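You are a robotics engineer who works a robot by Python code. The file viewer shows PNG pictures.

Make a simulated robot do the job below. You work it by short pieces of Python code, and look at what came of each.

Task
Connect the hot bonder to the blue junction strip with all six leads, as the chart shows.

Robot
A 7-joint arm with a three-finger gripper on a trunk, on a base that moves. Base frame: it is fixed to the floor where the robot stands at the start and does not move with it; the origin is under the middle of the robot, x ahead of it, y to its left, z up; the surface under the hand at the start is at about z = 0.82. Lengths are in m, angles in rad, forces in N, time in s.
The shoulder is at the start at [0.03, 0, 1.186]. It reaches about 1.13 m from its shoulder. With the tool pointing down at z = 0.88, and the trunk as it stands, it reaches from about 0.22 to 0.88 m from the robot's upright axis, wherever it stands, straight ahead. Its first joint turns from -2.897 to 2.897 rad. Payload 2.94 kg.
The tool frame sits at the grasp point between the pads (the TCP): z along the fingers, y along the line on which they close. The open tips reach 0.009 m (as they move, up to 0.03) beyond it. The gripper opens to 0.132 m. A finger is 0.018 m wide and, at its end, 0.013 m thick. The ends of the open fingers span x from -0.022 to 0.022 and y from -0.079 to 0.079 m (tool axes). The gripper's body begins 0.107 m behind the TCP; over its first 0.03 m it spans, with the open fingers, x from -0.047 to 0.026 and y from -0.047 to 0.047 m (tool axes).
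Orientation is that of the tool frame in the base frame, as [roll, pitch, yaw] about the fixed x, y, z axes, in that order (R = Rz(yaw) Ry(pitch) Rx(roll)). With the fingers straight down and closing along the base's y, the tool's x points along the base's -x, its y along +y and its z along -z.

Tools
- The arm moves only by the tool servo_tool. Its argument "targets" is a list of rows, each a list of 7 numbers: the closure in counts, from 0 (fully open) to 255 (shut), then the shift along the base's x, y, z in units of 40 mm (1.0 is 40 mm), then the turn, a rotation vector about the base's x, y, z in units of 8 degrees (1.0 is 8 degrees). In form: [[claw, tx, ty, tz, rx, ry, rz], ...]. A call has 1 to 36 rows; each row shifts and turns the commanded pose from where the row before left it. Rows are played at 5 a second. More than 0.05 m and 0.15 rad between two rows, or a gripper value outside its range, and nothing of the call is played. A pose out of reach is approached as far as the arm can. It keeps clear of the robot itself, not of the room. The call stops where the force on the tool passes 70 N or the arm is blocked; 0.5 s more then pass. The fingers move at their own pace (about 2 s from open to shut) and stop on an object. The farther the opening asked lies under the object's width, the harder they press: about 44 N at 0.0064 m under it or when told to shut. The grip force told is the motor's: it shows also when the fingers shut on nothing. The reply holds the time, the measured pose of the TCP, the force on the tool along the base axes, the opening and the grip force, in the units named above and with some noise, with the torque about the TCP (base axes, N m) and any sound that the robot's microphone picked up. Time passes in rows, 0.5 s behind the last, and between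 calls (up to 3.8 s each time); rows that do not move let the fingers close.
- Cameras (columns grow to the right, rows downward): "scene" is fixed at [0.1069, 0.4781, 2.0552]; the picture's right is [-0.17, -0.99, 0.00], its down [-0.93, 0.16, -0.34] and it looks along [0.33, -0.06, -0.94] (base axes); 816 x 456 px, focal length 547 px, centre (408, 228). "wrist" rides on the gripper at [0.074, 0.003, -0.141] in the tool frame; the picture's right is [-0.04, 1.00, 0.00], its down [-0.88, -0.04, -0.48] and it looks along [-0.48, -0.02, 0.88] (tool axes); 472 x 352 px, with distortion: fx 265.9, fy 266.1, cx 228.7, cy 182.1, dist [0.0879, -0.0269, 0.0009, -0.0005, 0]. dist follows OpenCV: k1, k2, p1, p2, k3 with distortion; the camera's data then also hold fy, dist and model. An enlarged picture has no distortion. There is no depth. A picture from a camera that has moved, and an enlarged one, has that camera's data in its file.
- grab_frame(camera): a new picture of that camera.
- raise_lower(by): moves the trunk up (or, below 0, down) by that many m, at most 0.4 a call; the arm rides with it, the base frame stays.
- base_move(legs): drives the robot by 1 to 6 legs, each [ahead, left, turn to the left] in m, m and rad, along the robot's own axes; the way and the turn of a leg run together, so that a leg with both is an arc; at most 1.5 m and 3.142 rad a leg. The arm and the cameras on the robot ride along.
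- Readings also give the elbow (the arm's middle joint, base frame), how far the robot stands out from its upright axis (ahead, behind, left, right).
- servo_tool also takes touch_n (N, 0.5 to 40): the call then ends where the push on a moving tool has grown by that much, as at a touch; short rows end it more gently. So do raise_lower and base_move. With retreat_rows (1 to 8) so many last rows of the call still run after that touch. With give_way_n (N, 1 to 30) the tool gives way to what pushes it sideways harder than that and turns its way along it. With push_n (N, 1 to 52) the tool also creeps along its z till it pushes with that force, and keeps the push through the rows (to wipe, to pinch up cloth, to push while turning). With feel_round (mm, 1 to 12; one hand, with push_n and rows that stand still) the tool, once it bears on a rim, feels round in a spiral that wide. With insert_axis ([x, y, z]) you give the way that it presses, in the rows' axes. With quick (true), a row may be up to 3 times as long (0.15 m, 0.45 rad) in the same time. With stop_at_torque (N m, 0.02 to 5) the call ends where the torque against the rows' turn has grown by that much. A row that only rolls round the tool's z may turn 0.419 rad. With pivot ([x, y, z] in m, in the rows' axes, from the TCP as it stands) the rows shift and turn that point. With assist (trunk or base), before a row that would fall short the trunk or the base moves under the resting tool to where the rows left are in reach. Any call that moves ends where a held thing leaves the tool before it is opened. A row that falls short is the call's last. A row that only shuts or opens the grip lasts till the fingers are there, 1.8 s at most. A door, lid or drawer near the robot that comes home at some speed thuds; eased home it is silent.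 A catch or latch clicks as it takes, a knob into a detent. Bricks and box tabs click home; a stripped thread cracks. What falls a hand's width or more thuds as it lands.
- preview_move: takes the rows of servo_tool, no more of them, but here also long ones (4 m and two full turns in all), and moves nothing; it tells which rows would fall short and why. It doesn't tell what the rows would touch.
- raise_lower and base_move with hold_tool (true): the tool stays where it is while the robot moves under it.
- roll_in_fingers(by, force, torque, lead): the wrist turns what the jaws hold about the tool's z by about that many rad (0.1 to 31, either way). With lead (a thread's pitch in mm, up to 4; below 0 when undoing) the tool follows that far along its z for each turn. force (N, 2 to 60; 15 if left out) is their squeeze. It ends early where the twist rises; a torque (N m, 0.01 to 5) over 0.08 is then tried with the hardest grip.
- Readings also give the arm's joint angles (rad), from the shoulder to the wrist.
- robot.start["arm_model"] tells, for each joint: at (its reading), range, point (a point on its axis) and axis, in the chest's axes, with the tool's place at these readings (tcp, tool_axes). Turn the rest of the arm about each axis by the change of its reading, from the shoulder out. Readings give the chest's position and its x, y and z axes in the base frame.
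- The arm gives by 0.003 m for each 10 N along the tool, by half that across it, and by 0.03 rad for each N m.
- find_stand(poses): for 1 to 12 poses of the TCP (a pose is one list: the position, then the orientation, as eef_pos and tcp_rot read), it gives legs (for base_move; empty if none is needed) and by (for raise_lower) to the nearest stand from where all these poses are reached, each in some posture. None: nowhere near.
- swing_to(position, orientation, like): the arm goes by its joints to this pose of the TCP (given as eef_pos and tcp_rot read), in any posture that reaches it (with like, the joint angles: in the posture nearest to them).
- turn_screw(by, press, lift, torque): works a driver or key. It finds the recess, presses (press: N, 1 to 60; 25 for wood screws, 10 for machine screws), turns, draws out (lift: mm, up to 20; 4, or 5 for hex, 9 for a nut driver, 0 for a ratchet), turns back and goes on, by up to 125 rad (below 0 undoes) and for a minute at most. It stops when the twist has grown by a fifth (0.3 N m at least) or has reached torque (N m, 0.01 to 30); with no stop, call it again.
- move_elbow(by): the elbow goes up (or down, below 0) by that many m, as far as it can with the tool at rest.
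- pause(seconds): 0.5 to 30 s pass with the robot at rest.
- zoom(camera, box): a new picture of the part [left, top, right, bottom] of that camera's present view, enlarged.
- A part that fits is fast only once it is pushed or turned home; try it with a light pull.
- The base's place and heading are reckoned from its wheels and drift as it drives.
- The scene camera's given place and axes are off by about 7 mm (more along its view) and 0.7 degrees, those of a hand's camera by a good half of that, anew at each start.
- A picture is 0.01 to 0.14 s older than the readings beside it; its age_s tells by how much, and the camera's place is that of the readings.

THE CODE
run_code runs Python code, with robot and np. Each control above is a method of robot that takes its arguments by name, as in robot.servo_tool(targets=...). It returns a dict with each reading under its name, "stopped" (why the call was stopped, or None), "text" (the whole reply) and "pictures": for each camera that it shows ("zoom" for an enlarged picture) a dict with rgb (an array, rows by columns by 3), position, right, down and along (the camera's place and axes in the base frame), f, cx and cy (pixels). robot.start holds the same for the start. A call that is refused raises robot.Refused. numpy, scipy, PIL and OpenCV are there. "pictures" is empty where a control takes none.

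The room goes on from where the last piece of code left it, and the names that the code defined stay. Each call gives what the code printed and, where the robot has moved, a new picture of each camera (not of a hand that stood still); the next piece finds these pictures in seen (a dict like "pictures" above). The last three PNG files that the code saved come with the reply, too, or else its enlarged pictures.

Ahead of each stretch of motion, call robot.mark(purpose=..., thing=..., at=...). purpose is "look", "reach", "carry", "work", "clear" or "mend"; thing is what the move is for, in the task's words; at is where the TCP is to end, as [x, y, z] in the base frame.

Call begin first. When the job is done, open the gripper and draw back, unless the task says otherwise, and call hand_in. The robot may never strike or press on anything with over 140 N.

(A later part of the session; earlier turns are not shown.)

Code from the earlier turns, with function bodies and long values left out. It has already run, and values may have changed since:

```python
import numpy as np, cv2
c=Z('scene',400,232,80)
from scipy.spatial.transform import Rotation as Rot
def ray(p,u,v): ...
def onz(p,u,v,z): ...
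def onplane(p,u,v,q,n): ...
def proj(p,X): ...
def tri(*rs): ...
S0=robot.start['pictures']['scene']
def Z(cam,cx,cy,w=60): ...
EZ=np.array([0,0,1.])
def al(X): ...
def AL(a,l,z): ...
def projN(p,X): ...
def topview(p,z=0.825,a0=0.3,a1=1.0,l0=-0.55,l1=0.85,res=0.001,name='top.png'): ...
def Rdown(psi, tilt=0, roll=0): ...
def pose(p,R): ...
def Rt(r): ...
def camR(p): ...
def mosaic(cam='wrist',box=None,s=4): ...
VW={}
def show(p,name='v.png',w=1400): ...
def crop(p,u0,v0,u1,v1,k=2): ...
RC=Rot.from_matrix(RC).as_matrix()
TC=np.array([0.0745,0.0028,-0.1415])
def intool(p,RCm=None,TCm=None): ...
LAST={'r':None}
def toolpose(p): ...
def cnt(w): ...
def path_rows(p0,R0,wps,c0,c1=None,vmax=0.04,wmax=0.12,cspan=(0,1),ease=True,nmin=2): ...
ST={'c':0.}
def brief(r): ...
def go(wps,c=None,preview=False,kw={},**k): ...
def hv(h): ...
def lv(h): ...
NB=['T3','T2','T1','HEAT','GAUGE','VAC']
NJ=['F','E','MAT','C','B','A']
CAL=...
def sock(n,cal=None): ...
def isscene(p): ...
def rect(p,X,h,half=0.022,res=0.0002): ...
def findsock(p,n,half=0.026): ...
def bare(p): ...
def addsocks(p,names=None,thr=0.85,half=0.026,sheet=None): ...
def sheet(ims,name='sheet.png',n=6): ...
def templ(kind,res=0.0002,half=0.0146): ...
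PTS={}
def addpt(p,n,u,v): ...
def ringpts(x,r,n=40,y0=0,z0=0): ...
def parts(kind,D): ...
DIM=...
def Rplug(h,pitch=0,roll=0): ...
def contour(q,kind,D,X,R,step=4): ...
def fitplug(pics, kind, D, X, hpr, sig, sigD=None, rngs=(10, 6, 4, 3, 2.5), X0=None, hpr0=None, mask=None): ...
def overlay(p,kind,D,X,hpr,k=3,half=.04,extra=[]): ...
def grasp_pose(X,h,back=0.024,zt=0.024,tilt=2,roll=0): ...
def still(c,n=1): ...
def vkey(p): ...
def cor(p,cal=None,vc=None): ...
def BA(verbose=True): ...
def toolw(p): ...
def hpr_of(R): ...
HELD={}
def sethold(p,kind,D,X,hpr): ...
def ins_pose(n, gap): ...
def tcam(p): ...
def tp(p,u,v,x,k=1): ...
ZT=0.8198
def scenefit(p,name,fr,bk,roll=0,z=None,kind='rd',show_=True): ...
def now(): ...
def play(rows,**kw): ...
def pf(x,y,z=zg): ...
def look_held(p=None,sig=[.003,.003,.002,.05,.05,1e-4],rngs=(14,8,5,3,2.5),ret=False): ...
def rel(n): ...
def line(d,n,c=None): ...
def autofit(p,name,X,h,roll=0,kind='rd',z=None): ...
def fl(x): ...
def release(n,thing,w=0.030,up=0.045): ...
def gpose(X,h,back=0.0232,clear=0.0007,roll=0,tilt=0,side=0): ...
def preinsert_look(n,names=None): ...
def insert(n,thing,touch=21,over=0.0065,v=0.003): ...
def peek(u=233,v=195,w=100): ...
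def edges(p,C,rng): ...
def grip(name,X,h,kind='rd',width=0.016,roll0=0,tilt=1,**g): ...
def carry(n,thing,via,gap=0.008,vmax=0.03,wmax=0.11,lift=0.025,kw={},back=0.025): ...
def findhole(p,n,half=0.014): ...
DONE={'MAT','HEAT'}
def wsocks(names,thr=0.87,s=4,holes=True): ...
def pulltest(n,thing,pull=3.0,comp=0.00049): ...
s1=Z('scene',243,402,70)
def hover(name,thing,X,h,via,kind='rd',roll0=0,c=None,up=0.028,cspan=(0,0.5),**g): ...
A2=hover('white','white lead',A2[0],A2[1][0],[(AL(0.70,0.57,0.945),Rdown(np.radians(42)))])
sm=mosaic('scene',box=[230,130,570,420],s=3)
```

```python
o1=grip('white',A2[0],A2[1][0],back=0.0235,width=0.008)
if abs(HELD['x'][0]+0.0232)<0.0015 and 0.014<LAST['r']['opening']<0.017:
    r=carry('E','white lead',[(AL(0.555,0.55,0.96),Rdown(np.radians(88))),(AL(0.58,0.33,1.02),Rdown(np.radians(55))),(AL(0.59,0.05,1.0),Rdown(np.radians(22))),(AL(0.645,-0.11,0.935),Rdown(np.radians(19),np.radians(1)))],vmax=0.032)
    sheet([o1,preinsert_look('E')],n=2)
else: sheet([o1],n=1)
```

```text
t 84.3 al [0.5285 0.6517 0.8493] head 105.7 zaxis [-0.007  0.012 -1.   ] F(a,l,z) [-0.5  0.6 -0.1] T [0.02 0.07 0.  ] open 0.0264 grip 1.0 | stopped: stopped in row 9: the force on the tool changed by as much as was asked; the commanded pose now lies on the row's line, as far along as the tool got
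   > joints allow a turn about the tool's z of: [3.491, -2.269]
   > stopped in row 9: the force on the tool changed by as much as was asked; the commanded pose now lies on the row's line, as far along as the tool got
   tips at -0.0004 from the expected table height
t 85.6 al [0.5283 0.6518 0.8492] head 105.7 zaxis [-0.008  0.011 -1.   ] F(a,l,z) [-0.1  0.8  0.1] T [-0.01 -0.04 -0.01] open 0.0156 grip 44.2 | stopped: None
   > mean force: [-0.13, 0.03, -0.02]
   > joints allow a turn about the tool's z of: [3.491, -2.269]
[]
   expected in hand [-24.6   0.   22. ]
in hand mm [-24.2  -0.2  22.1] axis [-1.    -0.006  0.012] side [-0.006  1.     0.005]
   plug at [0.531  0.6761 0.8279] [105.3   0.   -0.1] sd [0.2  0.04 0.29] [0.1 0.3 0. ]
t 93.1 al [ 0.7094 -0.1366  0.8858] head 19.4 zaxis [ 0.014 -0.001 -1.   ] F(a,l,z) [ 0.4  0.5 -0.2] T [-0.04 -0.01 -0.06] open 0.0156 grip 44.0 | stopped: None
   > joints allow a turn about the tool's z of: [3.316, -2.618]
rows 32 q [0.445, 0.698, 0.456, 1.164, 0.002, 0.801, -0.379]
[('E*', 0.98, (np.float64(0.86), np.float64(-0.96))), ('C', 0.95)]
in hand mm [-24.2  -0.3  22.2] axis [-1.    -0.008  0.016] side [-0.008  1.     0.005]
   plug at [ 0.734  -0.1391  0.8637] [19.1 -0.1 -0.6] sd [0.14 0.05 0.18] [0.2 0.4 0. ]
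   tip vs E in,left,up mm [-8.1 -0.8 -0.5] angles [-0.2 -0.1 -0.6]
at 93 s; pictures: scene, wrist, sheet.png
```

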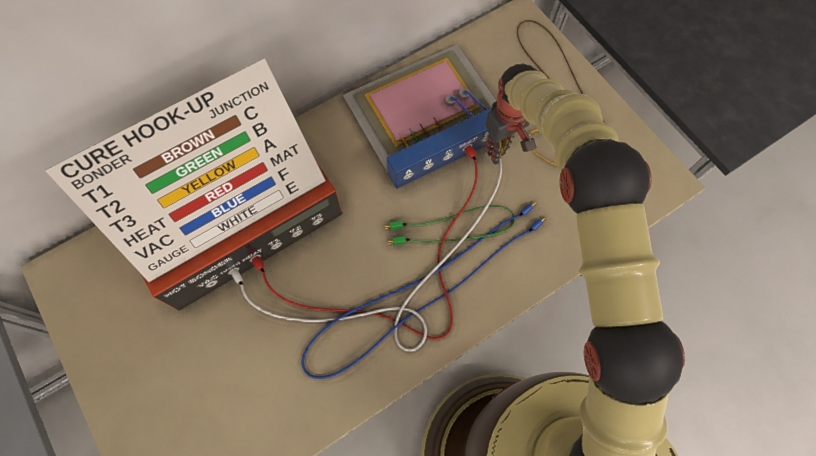

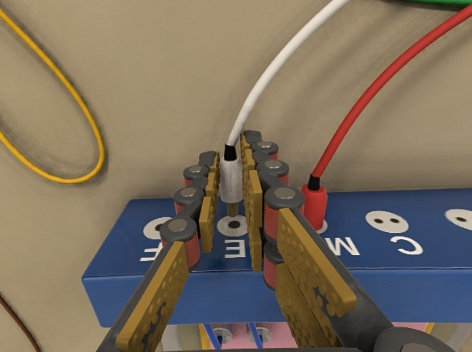

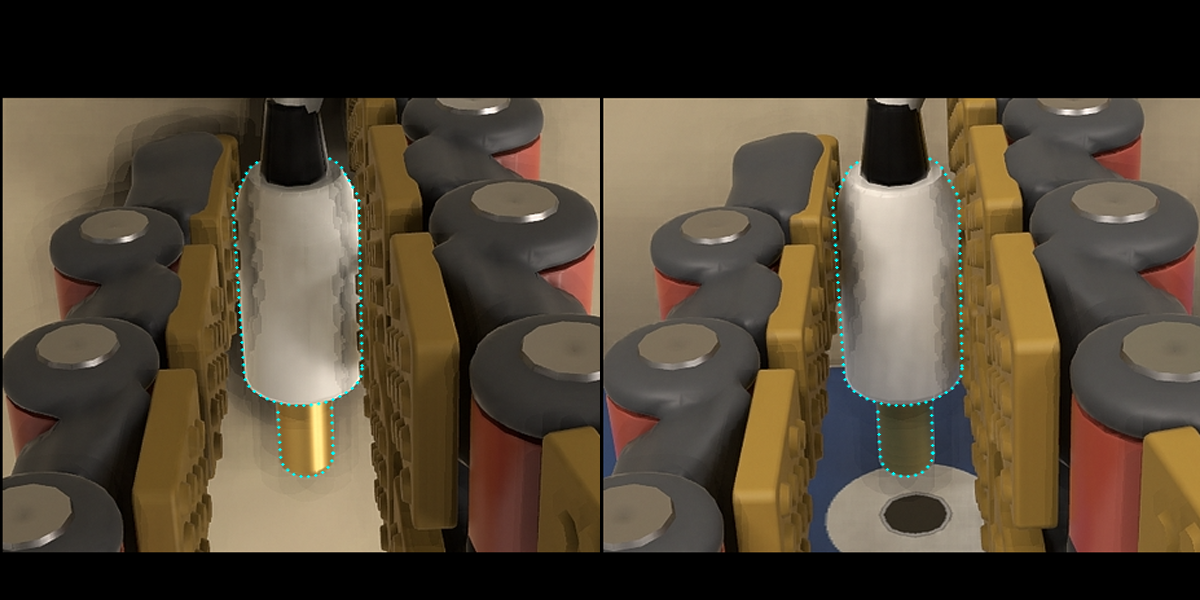

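```python
r=insert('E','white lead',over=0.0065)
if 'snap' in r['text']:
    DONE.add('E'); pulltest('E','white lead',comp=0.00043); peek()
s1=Z('scene',532,217,70); show(s1,'s1.png')
```

```text
t 95.9 al [ 0.7339 -0.1379  0.8869] head 19.4 zaxis [ 0.012  0.01  -1.   ] F(a,l,z) [-13.2  -2.5   1.8] T [-0.04  0.21 -0.09] open 0.0156 grip 44.2 | stopped: None
   > joints allow a turn about the tool's z of: [3.316, -2.618]
   > heard: snap
[('F', 0.95), ('C', 0.94)]
   tip vs E in,left,up mm [16.3  0.1 -0.2] angles [-0.3 -0.1  0.1]
t 97.1 al [ 0.7338 -0.1383  0.8858] head 19.4 zaxis [ 0.024  0.011 -1.   ] F(a,l,z) [ 1.7 -1.5 -0.9] T [-0.02  0.03 -0.12] open 0.0156 grip 43.9 | stopped: None
   > mean force: [1.89, -1.84, -0.44]
   > joints allow a turn about the tool's z of: [3.316, -2.618]
   tip vs E in,left,up mm [16.4 -0.4  0.1] angles [-0.3  0.6 -0.1]
at 97 s; pictures: scene, wrist, v.png, s1.png
```

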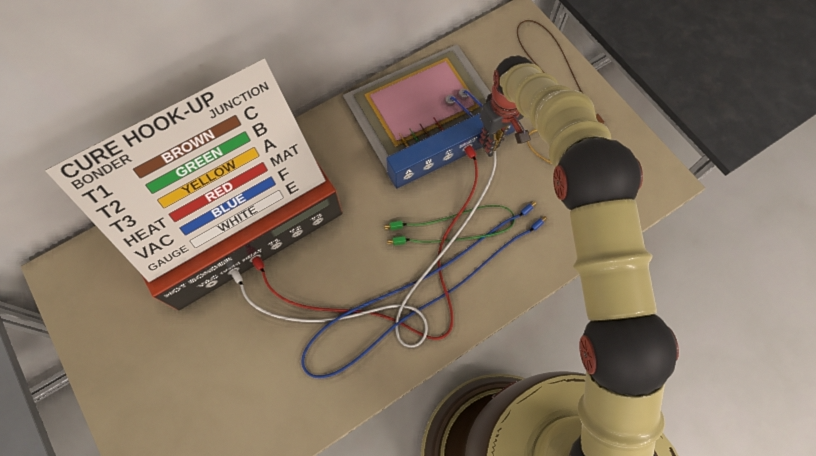

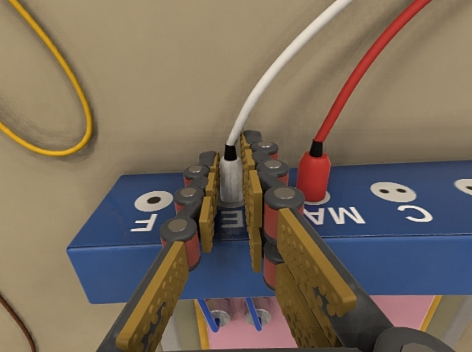

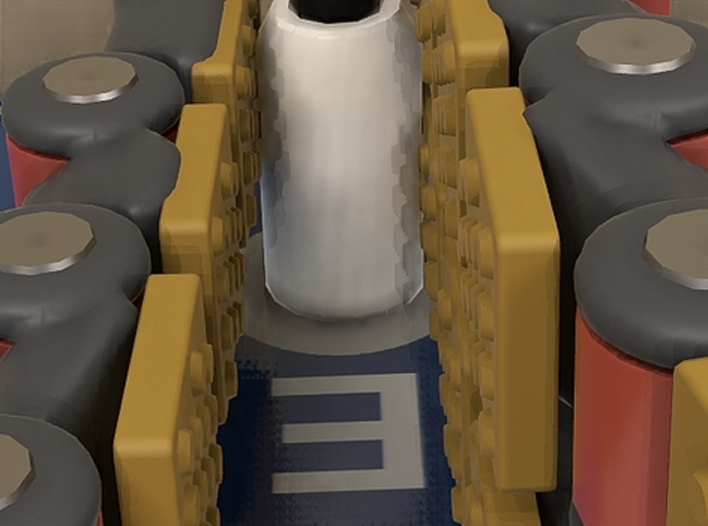

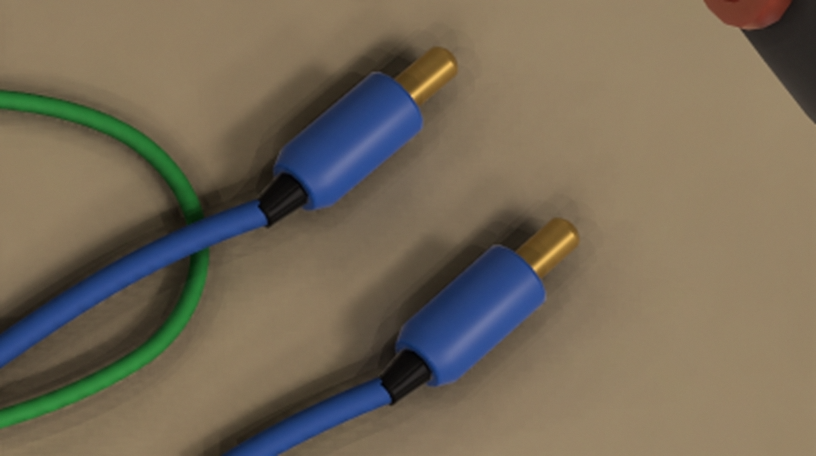

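```python
q=cor(s1); Bl={}
for n,(f_,b_) in dict(b1=((403,95),(292,185))).items():
    F_=onz(q,*f_,ZT+.008); B_=onz(q,*b_,ZT+.008); Bl[n]=autofit(s1,'blue',F_,np.arctan2(*(F_-B_)[1::-1]))
release('E','white lead',w=0.026)
A2=hover('blue','blue lead',Bl['b1'][0],Bl['b1'][1][0],[(AL(0.665,-0.135,0.95),Rdown(np.radians(-2)))]); sheet([Bl['b1'][2],A2[2]],n=2)
```

```text
blue [ 0.56   -0.1384  0.8278] [-58.6  -0.2  -0. ]
t 99.1 al [ 0.7253 -0.1374  0.9306] head 19.4 zaxis [ 0.024  0.012 -1.   ] F(a,l,z) [-0.1 -1.   0.1] T [ 0.02 -0.01 -0.02] open 0.0261 grip 0.0 | stopped: None
   > joints allow a turn about the tool's z of: [3.316, -2.618]
t 102.6 al [ 0.5558 -0.1149  0.8779] head -58.4 zaxis [ 0.006 -0.016 -1.   ] F(a,l,z) [-0.3 -0.4  0.4] T [0.   0.01 0.02] open 0.0261 grip 0.0 | stopped: None
   > joints allow a turn about the tool's z of: [1.92, -3.84]
   err mm [-1.1  0.2  0.2] deg [-0.04  0.17  0.27] rows 15 q [0.522, 0.379, 0.641, 1.552, -0.024, 0.557, 0.925]
[]
blue [ 0.5612 -0.1403  0.8265] [-58.6   0.7  -0. ]
at 103 s; pictures: scene, wrist, sheet.png
```

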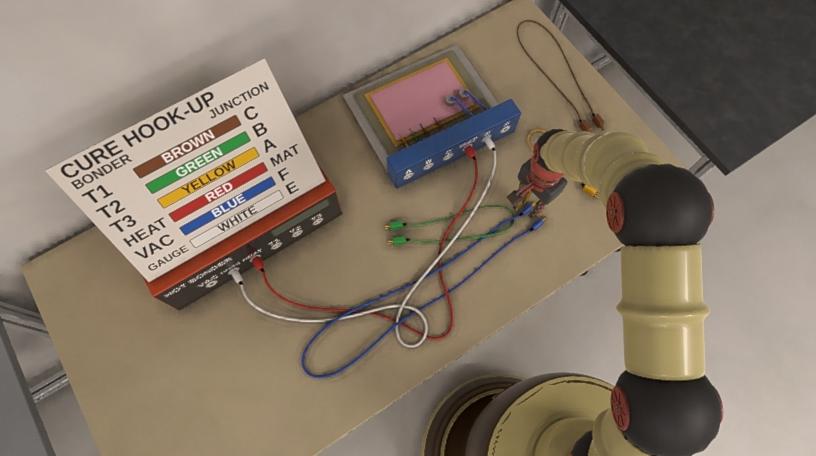

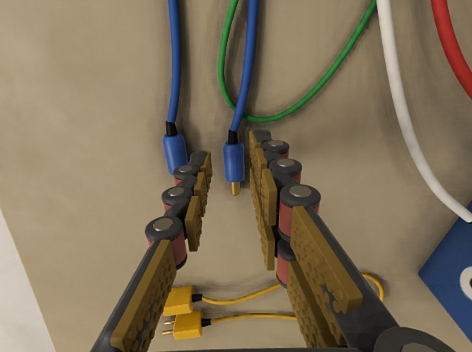

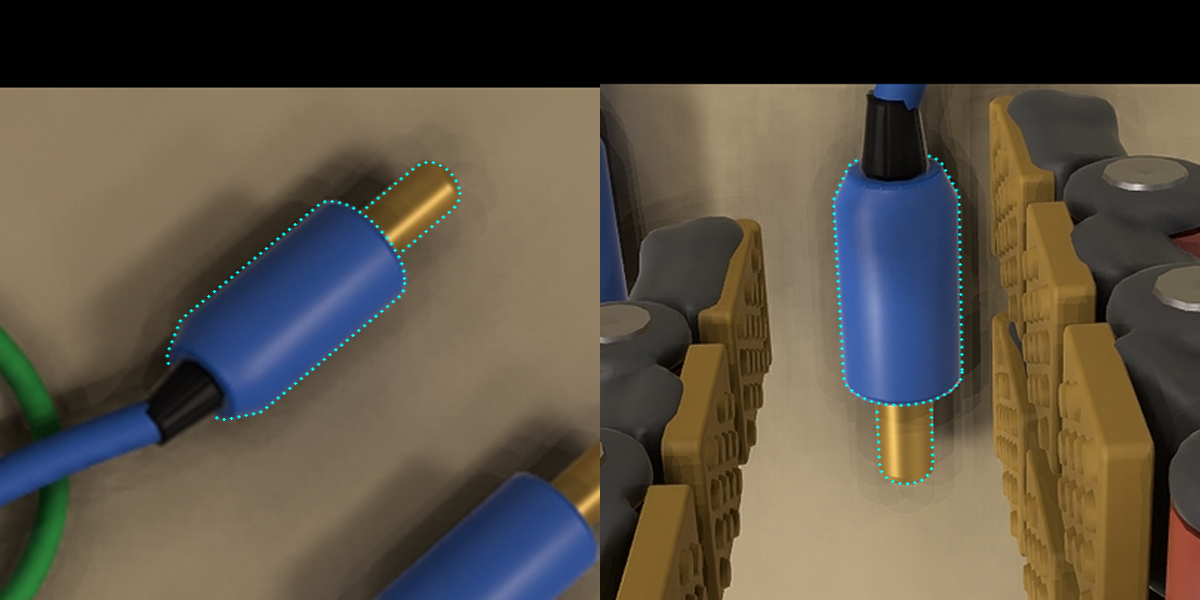

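```python
def autofit(p,name,X,h,roll=0,kind='rd',z=None):
    D=DIM[name if kind=='rd' else 'tc']
    X,hpr,D,sd=fitplug([p],kind,D,X,[h,0,roll],[.004,.004,1e-5 if isscene(p) else 0.00015,.1,.01,1e-4 if kind=='rd' else .02],rngs=(20,14,8,5,3,2.5))
    print(name,al(X),np.degrees(hpr).round(1)); return X,hpr,overlay(p,kind,D,X,hpr)
p=Z('wrist',233,172,118); A2=autofit(p,'blue',Bl['b1'][0],Bl['b1'][1][0])
wq=cor(robot.grab_frame(camera='wrist')['pictures']['wrist'])
gp=[Rplug(A2[1][0]).T@(onz(wq,u,v,ZT+.002)-A2[0])*1000 for u,v in [(252,120),(262,120),(275,118)]]; print(np.round(gp,1))
if max(g_[0] for g_ in gp)<-48:
    o1=grip('blue',A2[0],A2[1][0],back=0.0232,width=0.008)
    if abs(HELD['x'][0]+0.0234)<0.0015 and 0.014<LAST['r']['opening']<0.017:
        r=carry('F','blue lead',[(AL(0.60,-0.165,0.91),Rdown(np.radians(-22),np.radians(1)))],vmax=0.025)
        sheet([o1,preinsert_look('F')],n=2)
    else: sheet([o1],n=1)
```

```text
blue [ 0.5611 -0.1396  0.8277] [-58.5   0.2   0. ]
[[-44.9  14.5  -5.9]
 [-44.5  21.9  -5.9]
 [-45.5  31.3  -5.9]]
at 103 s; pictures: 504_zoom.png
```

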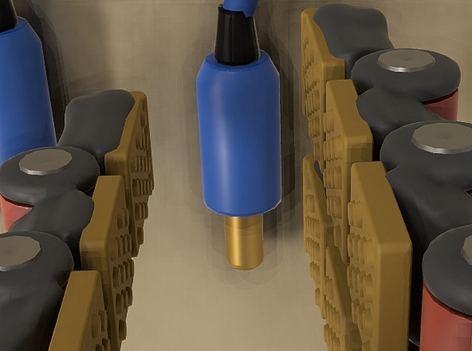

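```python
def grip(name,X,h,kind='rd',roll0=0,tilt=1,entry=None,**g):
    Gp,Rg=gpose(X,h,clear=0,tilt=tilt,**g); p0,R0=now(); e=np.zeros(3) if entry is None else entry[0]*hv(h)+entry[1]*lv(h)
    wp=[(Gp+e+0.6*(p0[2]-Gp[2])*EZ,Rg)]+([] if entry is None else [(Gp+e+0.002*EZ,Rg)])+[(Gp+0.0018*EZ,Rg)]
    rows=path_rows(p0,R0,wp,ST['c'],vmax=0.005 if entry is None else 0.004,ease=False)+line(-0.004*EZ,3)
    r=play(rows,touch_n=2.5); t=now()[0]; print('   off the planned grip pose, mm',(Rplug(h).T@(t-Gp)*1000).round(1))
    if t[2]-Gp[2]>0.0022: print('STOPPED HIGH'); return None
    r=play(still(255,2))
    D=DIM[name if kind=='rd' else 'tc']
    o,sh=wsocks(NB+NJ); print(o)
    if o: BA(False)
    t,R=now(); x=R.T@(X-t)*[1,0,1]; print('   expected in hand',(x*1000).round(1))
    HELD.update(kind=kind,D=D,x=x,R=R.T@Rplug(h,0,roll0))
    return look_held(sig=[.002,.002,.0004,.05,.006,1e-4])
o1=grip('blue',A2[0],A2[1][0],back=0.0232,entry=(0.006,0))
if o1 is not None and abs(HELD['x'][0]+0.0236)<0.0015 and 0.014<LAST['r']['opening']<0.017:
    r=carry('F','blue lead',[(AL(0.60,-0.165,0.91),Rdown(np.radians(-22),np.radians(1)))],vmax=0.025)
    sheet([o1,preinsert_look('F')],n=2)
elif o1 is not None: sheet([o1],n=1)
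```

```text
t 105.6 al [ 0.5578 -0.1162  0.8498] head -58.3 zaxis [ 0.007 -0.015 -1.   ] F(a,l,z) [0.5 0.6 0. ] T [ 0.03 -0.    0.01] open 0.0261 grip 0.0 | stopped: stopped in row 12: the force on the tool changed by as much as was asked; the commanded pose now lies on the row's line, as far along as the tool got
   > joints allow a turn about the tool's z of: [1.92, -3.84]
   > stopped in row 12: the force on the tool changed by as much as was asked; the commanded pose now lies on the row's line, as far along as the tool got
   off the planned grip pose, mm [-0.  -0.1  0.1]
t 107.0 al [ 0.5583 -0.1159  0.8495] head -58.3 zaxis [ 0.014 -0.016 -1.   ] F(a,l,z) [-0.1  1.   0.1] T [ 0.   -0.02 -0.01] open 0.0161 grip 43.5 | stopped: None
   > mean force: [0.02, 0.03, 0.07]
   > joints allow a turn about the tool's z of: [1.92, -3.84]
[]
   expected in hand [-23.4  -0.   22.3]
in hand mm [-23.2  -0.2  22.8] axis [-1.    -0.003  0.018] side [-0.003  1.     0.003]
   plug at [ 0.5624 -0.1386  0.8274] [-58.4   0.2  -0. ] sd [0.2  0.04 0.3 ] [0.2 0.3 0. ]
t 110.9 al [ 0.706  -0.1894  0.886 ] head 19.2 zaxis [ 0.019  0.005 -1.   ] F(a,l,z) [-0.5 -0.3 -0.8] T [ 0.   -0.02 -0.03] open 0.0161 grip 43.6 | stopped: None
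   > joints allow a turn about the tool's z of: [3.316, -2.443]
rows 17 q [0.515, 0.754, 0.429, 1.094, 0.012, 0.84, -0.449]
[('F', 0.88)]
in hand mm [-23.2  -0.2  22.9] axis [-1.    -0.023  0.017] side [-0.023  1.     0.004]
   plug at [ 0.7295 -0.1915  0.8628] [17.8  0.1 -0.3] sd [0.14 0.04 0.18] [0.2 0.4 0. ]
   tip vs F in,left,up mm [-8.5  0.6 -1.1] angles [-1.5  0.1 -0.3]
at 111 s; pictures: scene, wrist, sheet.png
```

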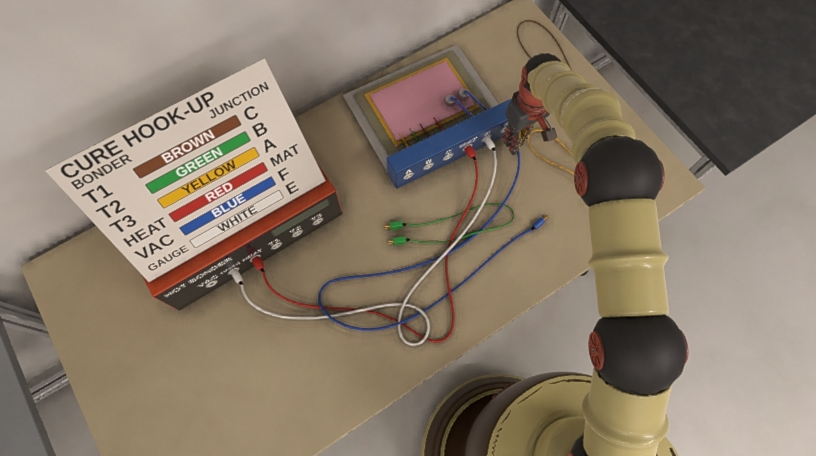

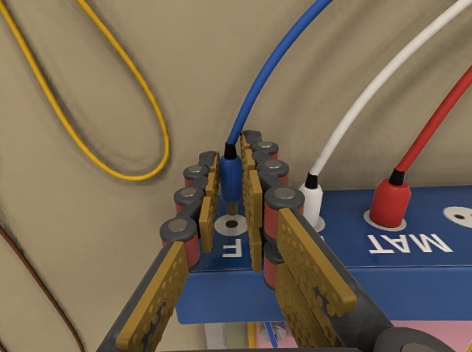

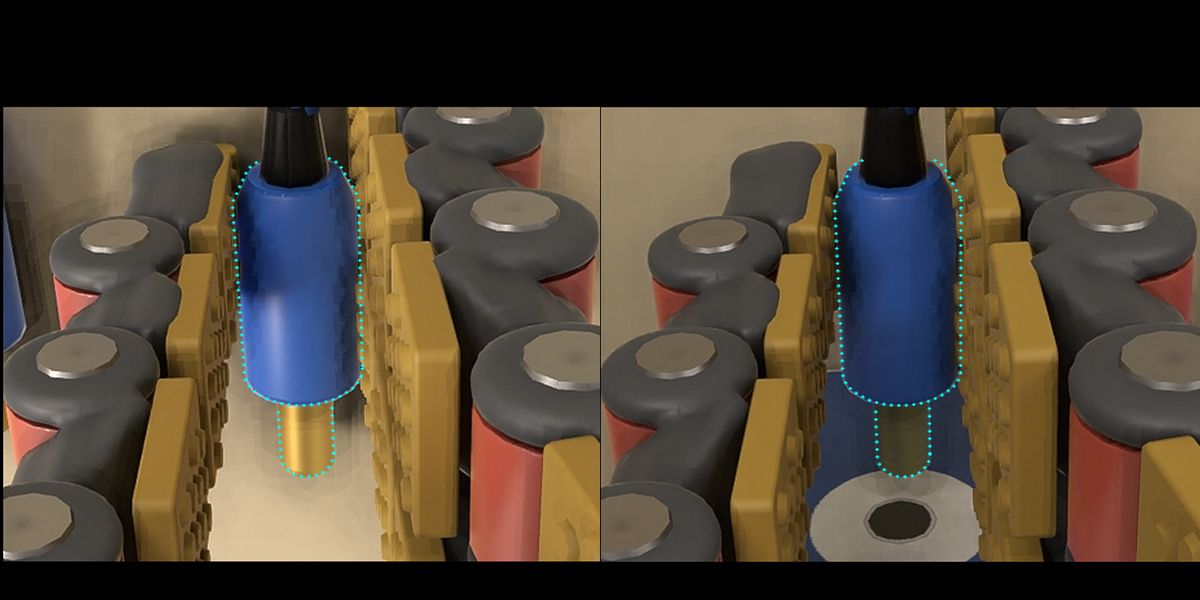

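```python
def setdepth(z):
    c_=TC+RC@CAL['he'][:3]; d=HELD['x']-c_; HELD['x']=c_+d*(z-c_[2])/d[2]
setdepth(0.0223); rel('F')
r=insert('F','blue lead',over=0.0065)
if 'snap' in r['text']:
    DONE.add('F'); pulltest('F','blue lead',comp=0.00047); peek()
s1=Z('scene',538,222,70); show(s1,'s1.png')
```

```text
tip vs F in,left,up mm [-8.9  0.6 -0.5] angles [-1.5  0.1 -0.3]
t 114.2 al [ 0.7306 -0.1932  0.8874] head 20.5 zaxis [ 0.014  0.012 -1.   ] F(a,l,z) [-16.2   2.3   4.2] T [ 0.04  0.18 -0.07] open 0.0161 grip 44.0 | stopped: None
   > joints allow a turn about the tool's z of: [3.316, -2.443]
   > heard: snap
[]
   tip vs F in,left,up mm [15.9  0.3  1.1] angles [-0.1 -0.   0.2]
t 115.3 al [ 0.7301 -0.1935  0.8862] head 20.9 zaxis [ 0.029  0.017 -0.999] F(a,l,z) [ 6.   2.  -2.3] T [ 0.05 -0.06  0.04] open 0.0161 grip 44.3 | stopped: None
   > mean force: [3.85, 4.2, -0.82]
   > joints allow a turn about the tool's z of: [3.316, -2.443]
   tip vs F in,left,up mm [15.8  0.2  0.5] angles [0.3 0.9 0.1]
at 115 s; pictures: scene, wrist, v.png, s1.png
```

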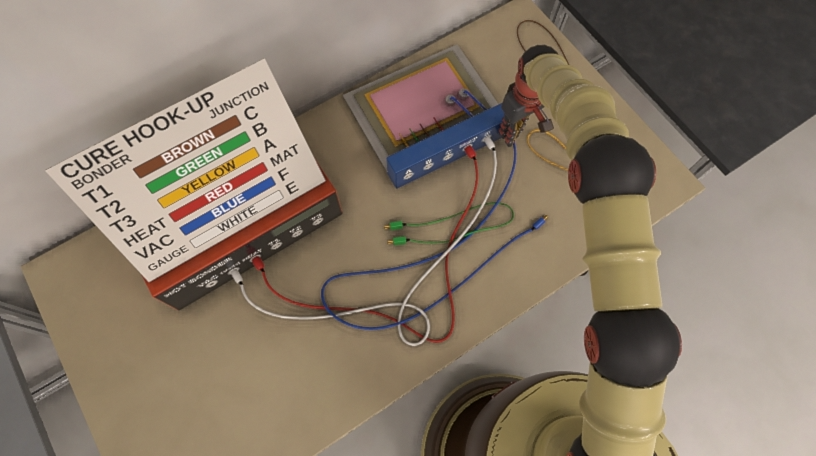

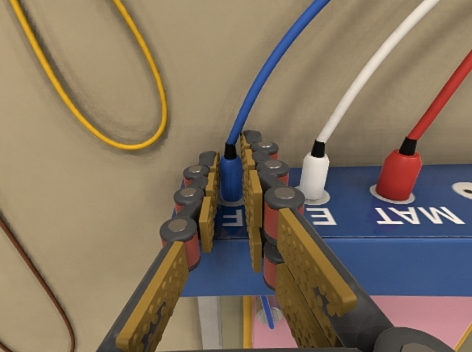

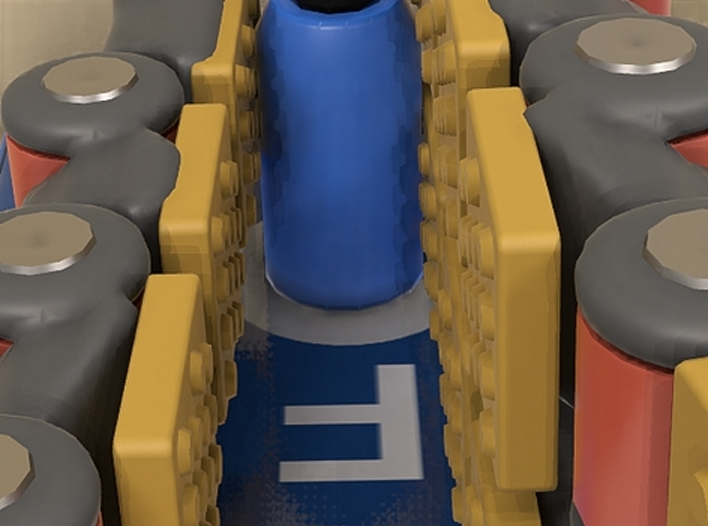

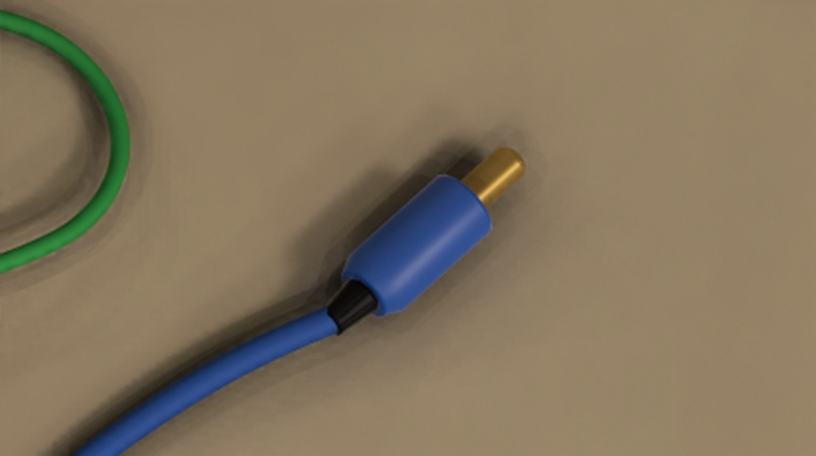

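```python
q=cor(s1); F_=onz(q,471,198,ZT+.008); B_=onz(q,362,291,ZT+.008); Bl['b2']=autofit(s1,'blue',F_,np.arctan2(*(F_-B_)[1::-1]))
release('F','blue lead',w=0.026)
A2=hover('blue','blue lead',Bl['b2'][0],Bl['b2'][1][0],[(AL(0.655,-0.185,0.95),Rdown(np.radians(0)))]); sheet([Bl['b2'][2],A2[2]],n=2)
sm=mosaic('scene',box=[200,130,570,380],s=4); topview(cor(sm),z=ZT+.004,a0=0.33,a1=0.83,l0=-0.25,l1=0.7,res=0.0006)
```

```text
blue [ 0.5158 -0.1406  0.8278] [-57.4  -0.    0. ]
t 117.8 al [ 0.7205 -0.1928  0.9314] head 20.4 zaxis [ 0.024  0.009 -1.   ] F(a,l,z) [-0.1 -0.1  0. ] T [-0.01 -0.01  0.02] open 0.0261 grip 0.0 | stopped: None
   > joints allow a turn about the tool's z of: [3.316, -2.443]
t 121.1 al [ 0.5116 -0.1185  0.8786] head -57.3 zaxis [ 0.004 -0.017 -1.   ] F(a,l,z) [ 0.1 -0.3 -0.1] T [ 0.    0.03 -0.02] open 0.0261 grip 0.1 | stopped: None
   > joints allow a turn about the tool's z of: [2.094, -3.84]
   err mm [-0.5 -1.2  0.9] deg [-0.12  0.29  0.08] rows 15 q [0.569, 0.307, 0.681, 1.635, -0.03, 0.504, 0.864]
[]
blue [ 0.5166 -0.1423  0.8277] [-57.3   0.4   0. ]
at 121 s; pictures: scene, wrist, sheet.png, top.png
```

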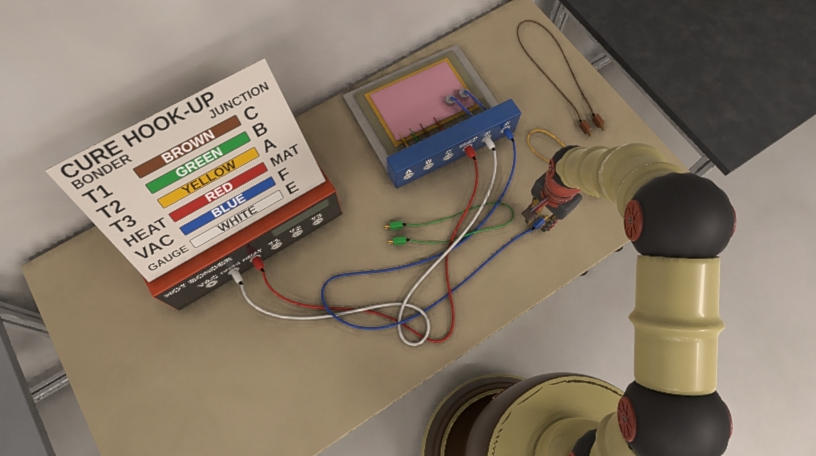

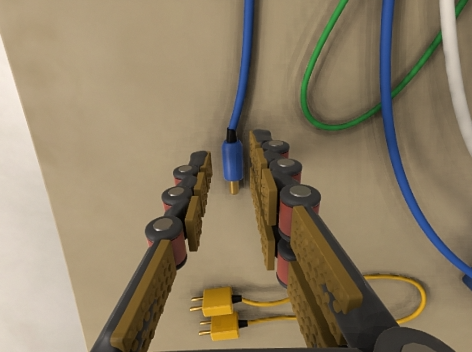

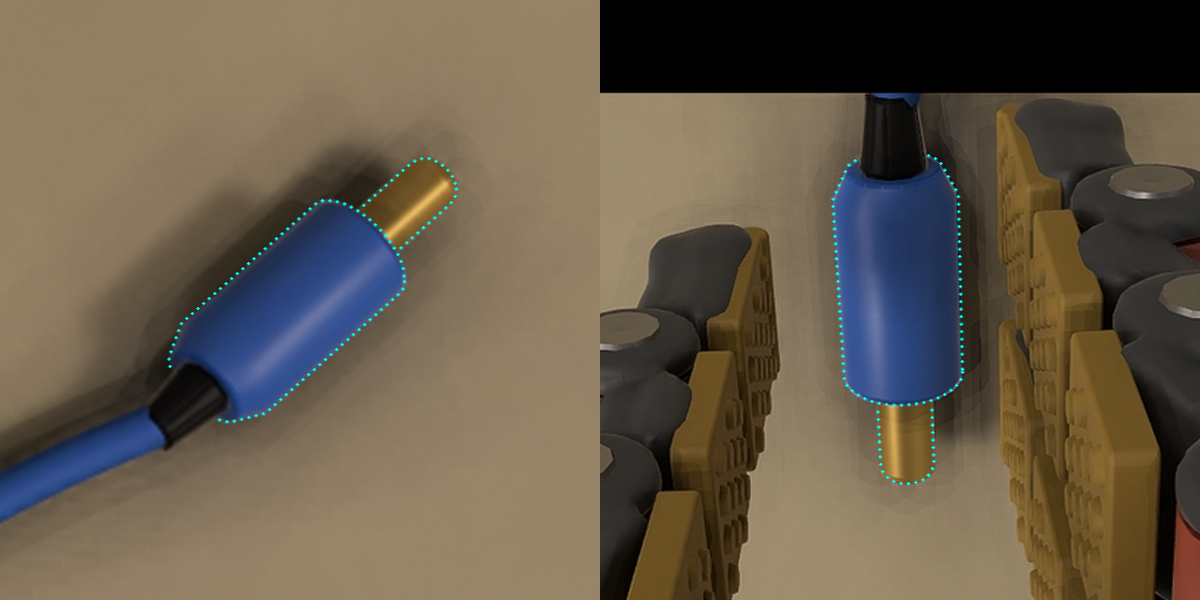

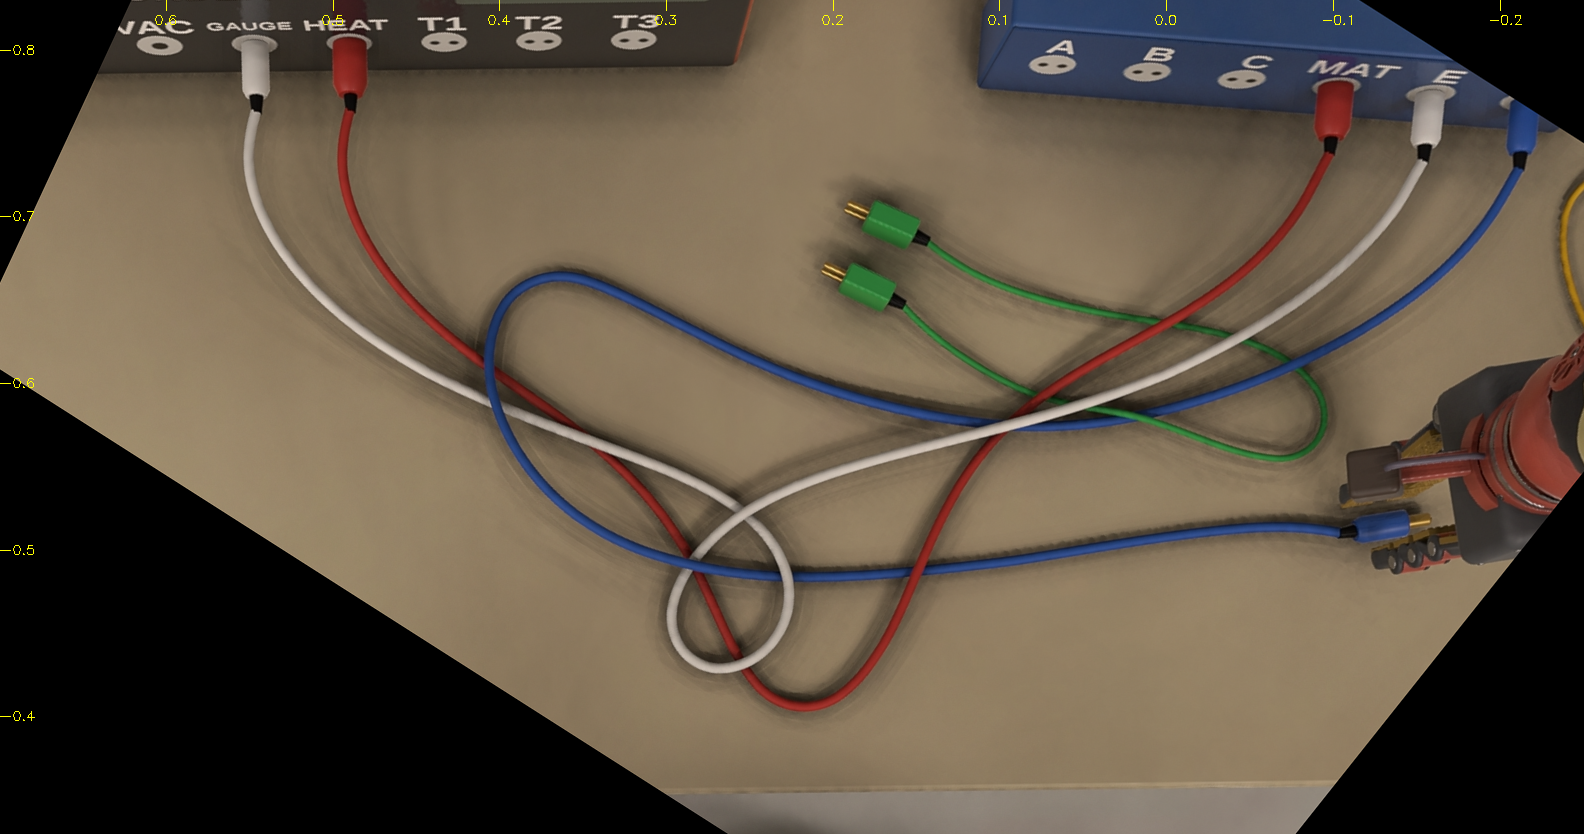

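```python
o1=grip('blue',A2[0],A2[1][0],back=0.0232)
if o1 is not None and abs(HELD['x'][0]+0.0236)<0.0015 and 0.014<LAST['r']['opening']<0.017:
    setdepth(0.0223); p0,R0=now()
    robot.mark(purpose='carry',thing='blue lead',at=fl(ins_pose('VAC',-0.0155)[0]))
    r=go([(p0+0.025*EZ,R0),(AL(0.55,-0.04,0.96),Rdown(np.radians(-42))),(AL(0.60,0.20,1.02),Rdown(np.radians(-2))),(AL(0.65,0.46,0.98),Rdown(np.radians(30)))],vmax=0.032)
    sheet([o1,look_held(sig=[.0004,.001,.0002,.03,.008,1e-4])],n=2)
elif o1 is not None: sheet([o1],n=1)
```

```text
t 123.6 al [ 0.5129 -0.1188  0.8503] head -57.3 zaxis [ 0.013 -0.018 -1.   ] F(a,l,z) [-1.1 -0.1 -0.5] T [-0.02  0.02 -0.02] open 0.0261 grip 0.1 | stopped: stopped in row 9: the force on the tool changed by as much as was asked; the commanded pose now lies on the row's line, as far along as the tool got
   > joints allow a turn about the tool's z of: [2.094, -3.84]
   > stopped in row 9: the force on the tool changed by as much as was asked; the commanded pose now lies on the row's line, as far along as the tool got
   off the planned grip pose, mm [-0.3 -0.1  0.6]
t 124.9 al [ 0.5127 -0.1184  0.8502] head -57.3 zaxis [ 0.011 -0.016 -1.   ] F(a,l,z) [0.1 0.5 0. ] T [-0.01  0.01  0.02] open 0.0157 grip 43.4 | stopped: None
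   > mean force: [0.0, 0.07, -0.15]
   > joints allow a turn about the tool's z of: [2.094, -3.84]
[]
   expected in hand [-23.8   0.   22.9]
in hand mm [-23.   -0.2  23.1] axis [-1.    -0.005  0.017] side [-0.005  1.     0.001]
   plug at [ 0.5162 -0.141   0.827 ] [-57.4   0.1   0. ] sd [0.2  0.04 0.3 ] [0.2 0.3 0. ]
t 130.6 al [0.649  0.4596 0.9798] head 30.2 zaxis [-0.002  0.005 -1.   ] F(a,l,z) [-0.3 -1.3 -1.5] T [-0.02 -0.01  0.03] open 0.0157 grip 44.4 | stopped: None
   > joints allow a turn about the tool's z of: [2.618, -3.316]
   err mm [-1.  -0.4 -0.2] deg [0.29 0.12 0.19] rows 23 q [-0.468, 0.435, 0.485, 1.365, 0.005, 0.846, 0.346]
in hand mm [-22.6  -0.2  22.4] axis [-0.999 -0.031  0.015] side [-0.031  1.     0.001]
   plug at [0.6708 0.462  0.9578] [28.5 -0.9  0.3] sd [0.13 0.04 0.18] [0.1 0.4 0. ]
at 131 s; pictures: scene, wrist, sheet.png
```

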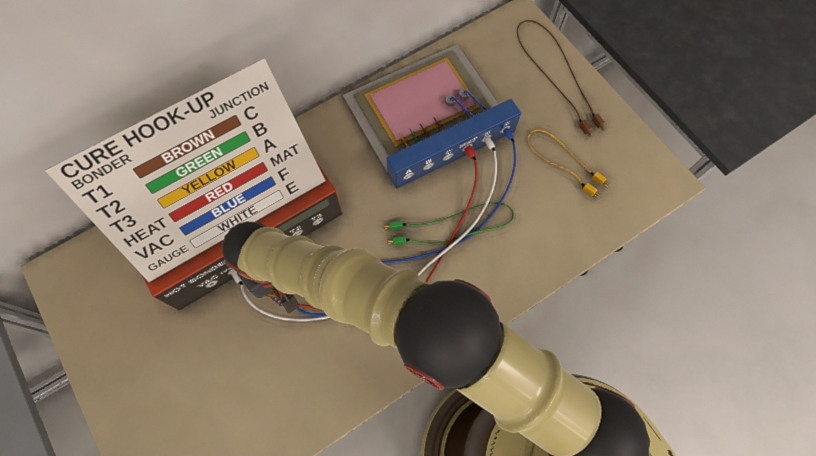

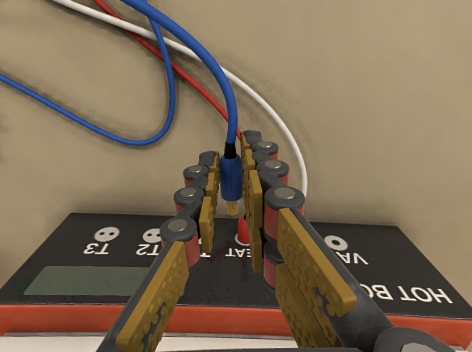

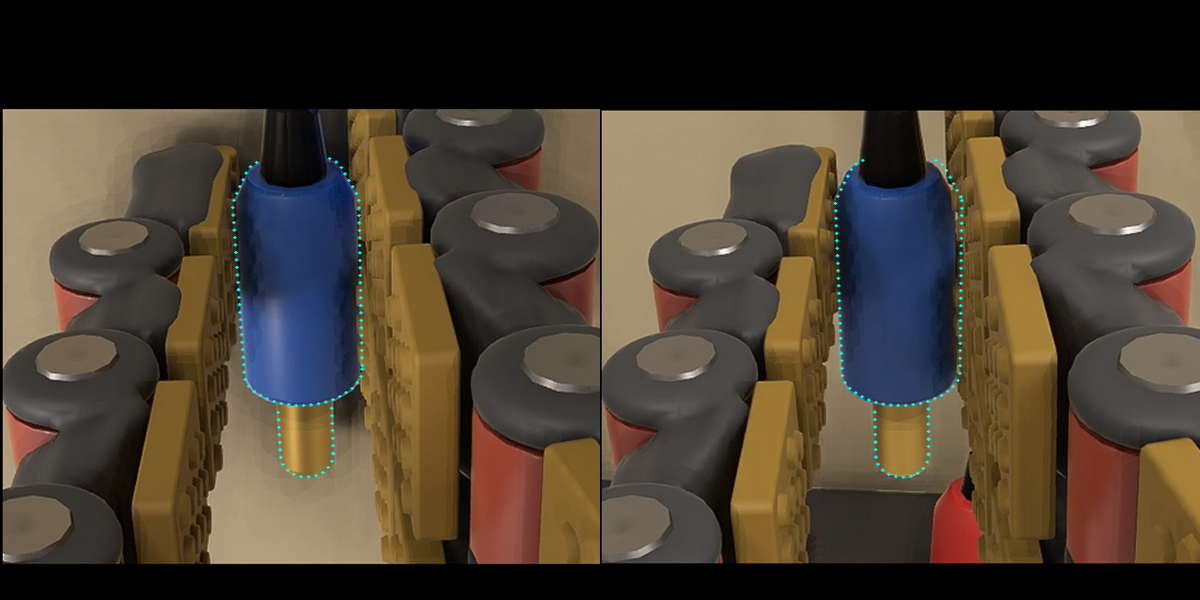

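```python
setdepth(0.0225); HELD['R']=Rot.from_rotvec([0,0,-0.012]).as_matrix()@HELD['R']; print(HELD['R'][:,0])
Pi,Ri=ins_pose('VAC',0.008); h=sock('VAC')[1]
r=go([(AL(0.685,0.575,0.935),Ri),(Pi-0.02*hv(h)+0.008*EZ,Ri),(Pi,Ri)],vmax=0.022)
sheet([preinsert_look('VAC')],n=1)
```

```text
[-0.9997 -0.0189  0.0151]
t 133.4 al [0.7414 0.5977 0.8864] head 25.3 zaxis [ 0.013  0.005 -1.   ] F(a,l,z) [-0.6 -0.8  0. ] T [-0.01  0.02  0.08] open 0.0157 grip 44.4 | stopped: None
   > joints allow a turn about the tool's z of: [2.443, -3.491]
   err mm [ 2.2  0.9 -0.1] deg [-0.08  0.05 -0.18] rows 12 q [-0.578, 0.958, 0.307, 0.855, -0.009, 1.0, 0.548]
[('VAC*', 0.92, (np.float64(-0.08), np.float64(0.77)))]
in hand mm [-22.7  -0.3  22.6] axis [-0.999 -0.028  0.016] side [-0.028  1.     0.001]
   plug at [0.7649 0.5992 0.8638] [23.8 -0.1 -0.1] sd [0.14 0.04 0.18] [0.2 0.4 0. ]
   tip vs VAC in,left,up mm [-5.3  1.7 -0.7] angles [-0.6 -0.1 -0.1]
at 133 s; pictures: scene, wrist, sheet.png
```

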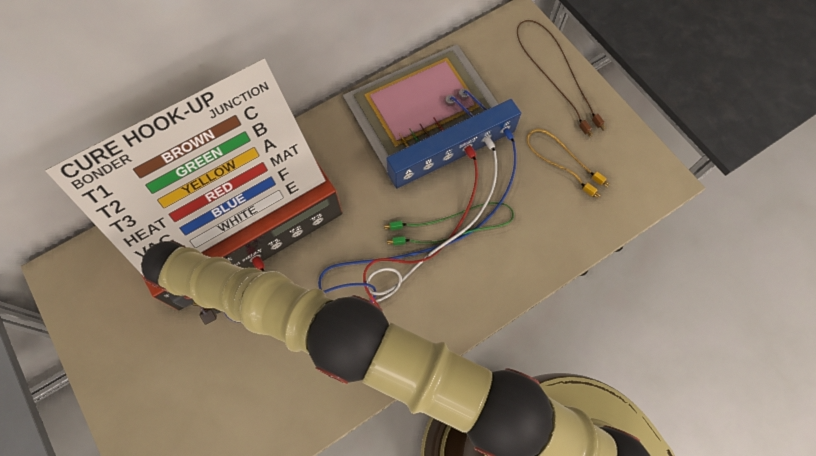

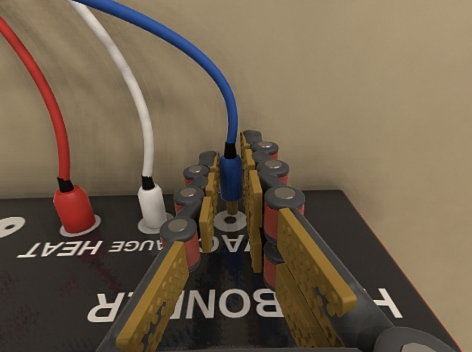

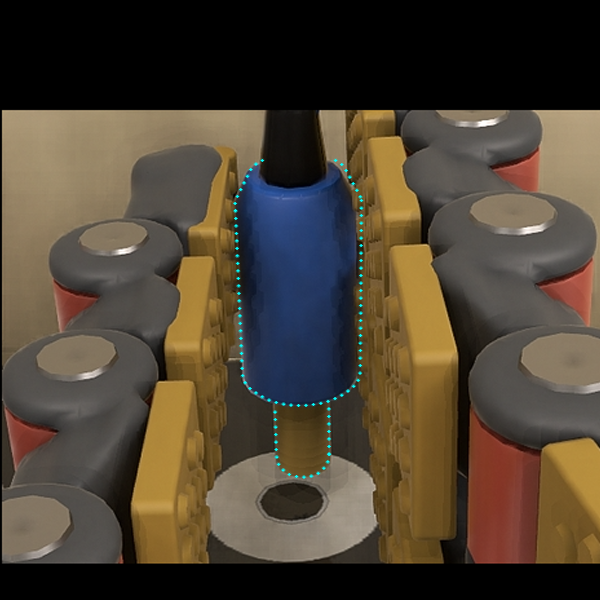

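```python
r=insert('VAC','blue lead',over=0.007)
if 'snap' in r['text']:
    DONE.add('VAC'); pulltest('VAC','blue lead',comp=0.00047); peek()
s1=Z('scene',400,232,80); show(s1,'s1.png')
```

```text
t 136.4 al [0.7632 0.5963 0.8858] head 26.2 zaxis [ 0.018  0.003 -1.   ] F(a,l,z) [-13.9   1.1   2.1] T [-0.04  0.23 -0.02] open 0.0157 grip 43.7 | stopped: None
   > joints allow a turn about the tool's z of: [2.443, -3.491]
   > heard: snap
[]
   tip vs VAC in,left,up mm [16.1 -0.6 -0.8] angles [ 0.2  0.1 -0.3]
t 137.5 al [0.7623 0.5963 0.8863] head 26.5 zaxis [ 0.032  0.016 -0.999] F(a,l,z) [ 4.3  5.2 -0.8] T [ 0.09 -0.02  0.18] open 0.0157 grip 43.4 | stopped: None
   > mean force: [1.28, 5.62, 0.21]
   > joints allow a turn about the tool's z of: [2.443, -3.491]
   tip vs VAC in,left,up mm [15.5 -0.3  0.4] angles [0.4 1.2 0. ]
at 138 s; pictures: scene, wrist, v.png, s1.png
```

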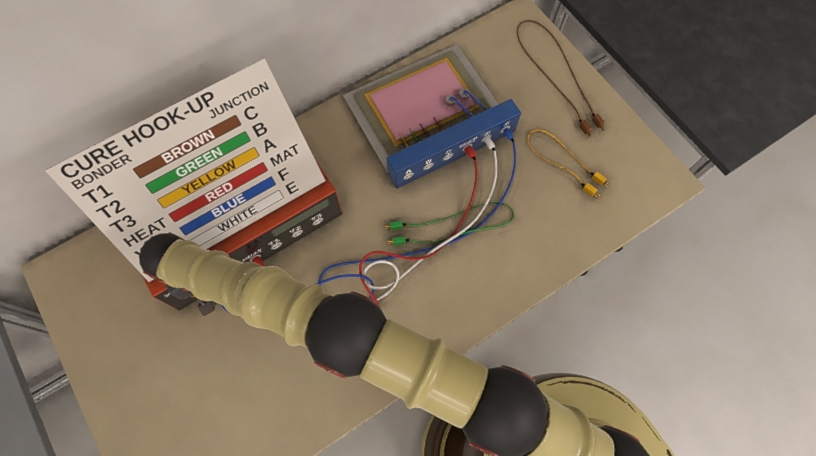

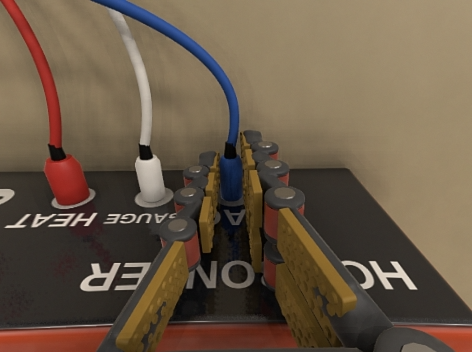

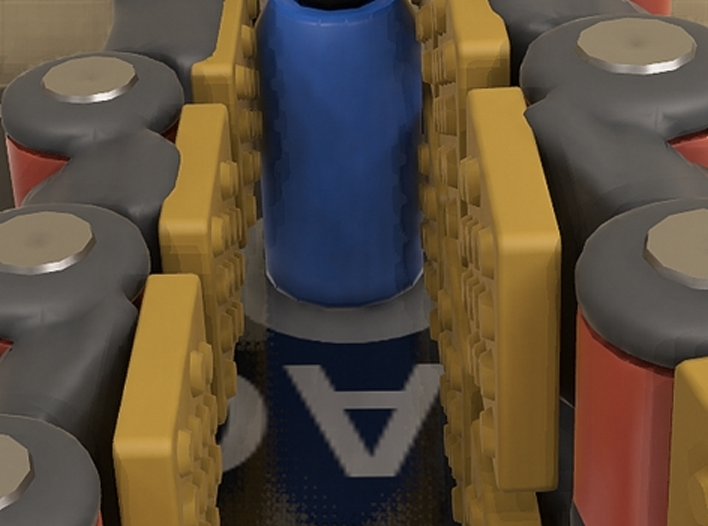

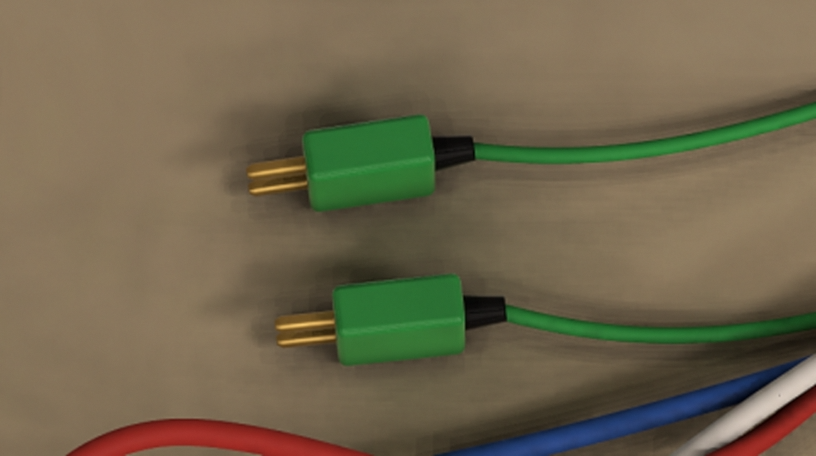

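```python
Xg=(PTS['g1top']+PTS['g1bot'])/2; hg=np.radians(90.5); Xg=Xg-0.012*hv(hg)
X,hpr,D,sd=fitplug([VW[2],c],'tc',DIM['tc'],Xg,[hg,0,np.pi/2],[.003,.003,.003,.1,.01,.02],sigD=.002,rngs=(14,10,6,4,3,2.5))
print(al(X),np.degrees(hpr),(D*1000).round(2),(sd*1000).round(2))
sheet([overlay(p_,'tc',D,X,hpr) for p_ in (VW[2],c)],n=2)
```

```text
[0.6977 0.1811 0.8335] [90.8501  0.0677 90.7501] [29.66 23.5  12.45 14.2   1.68  1.97] [0.14 0.15 0.37 3.8  7.09 8.36 0.22 0.6  0.32 0.18 0.05 0.35]
at 138 s; pictures: sheet.png
```

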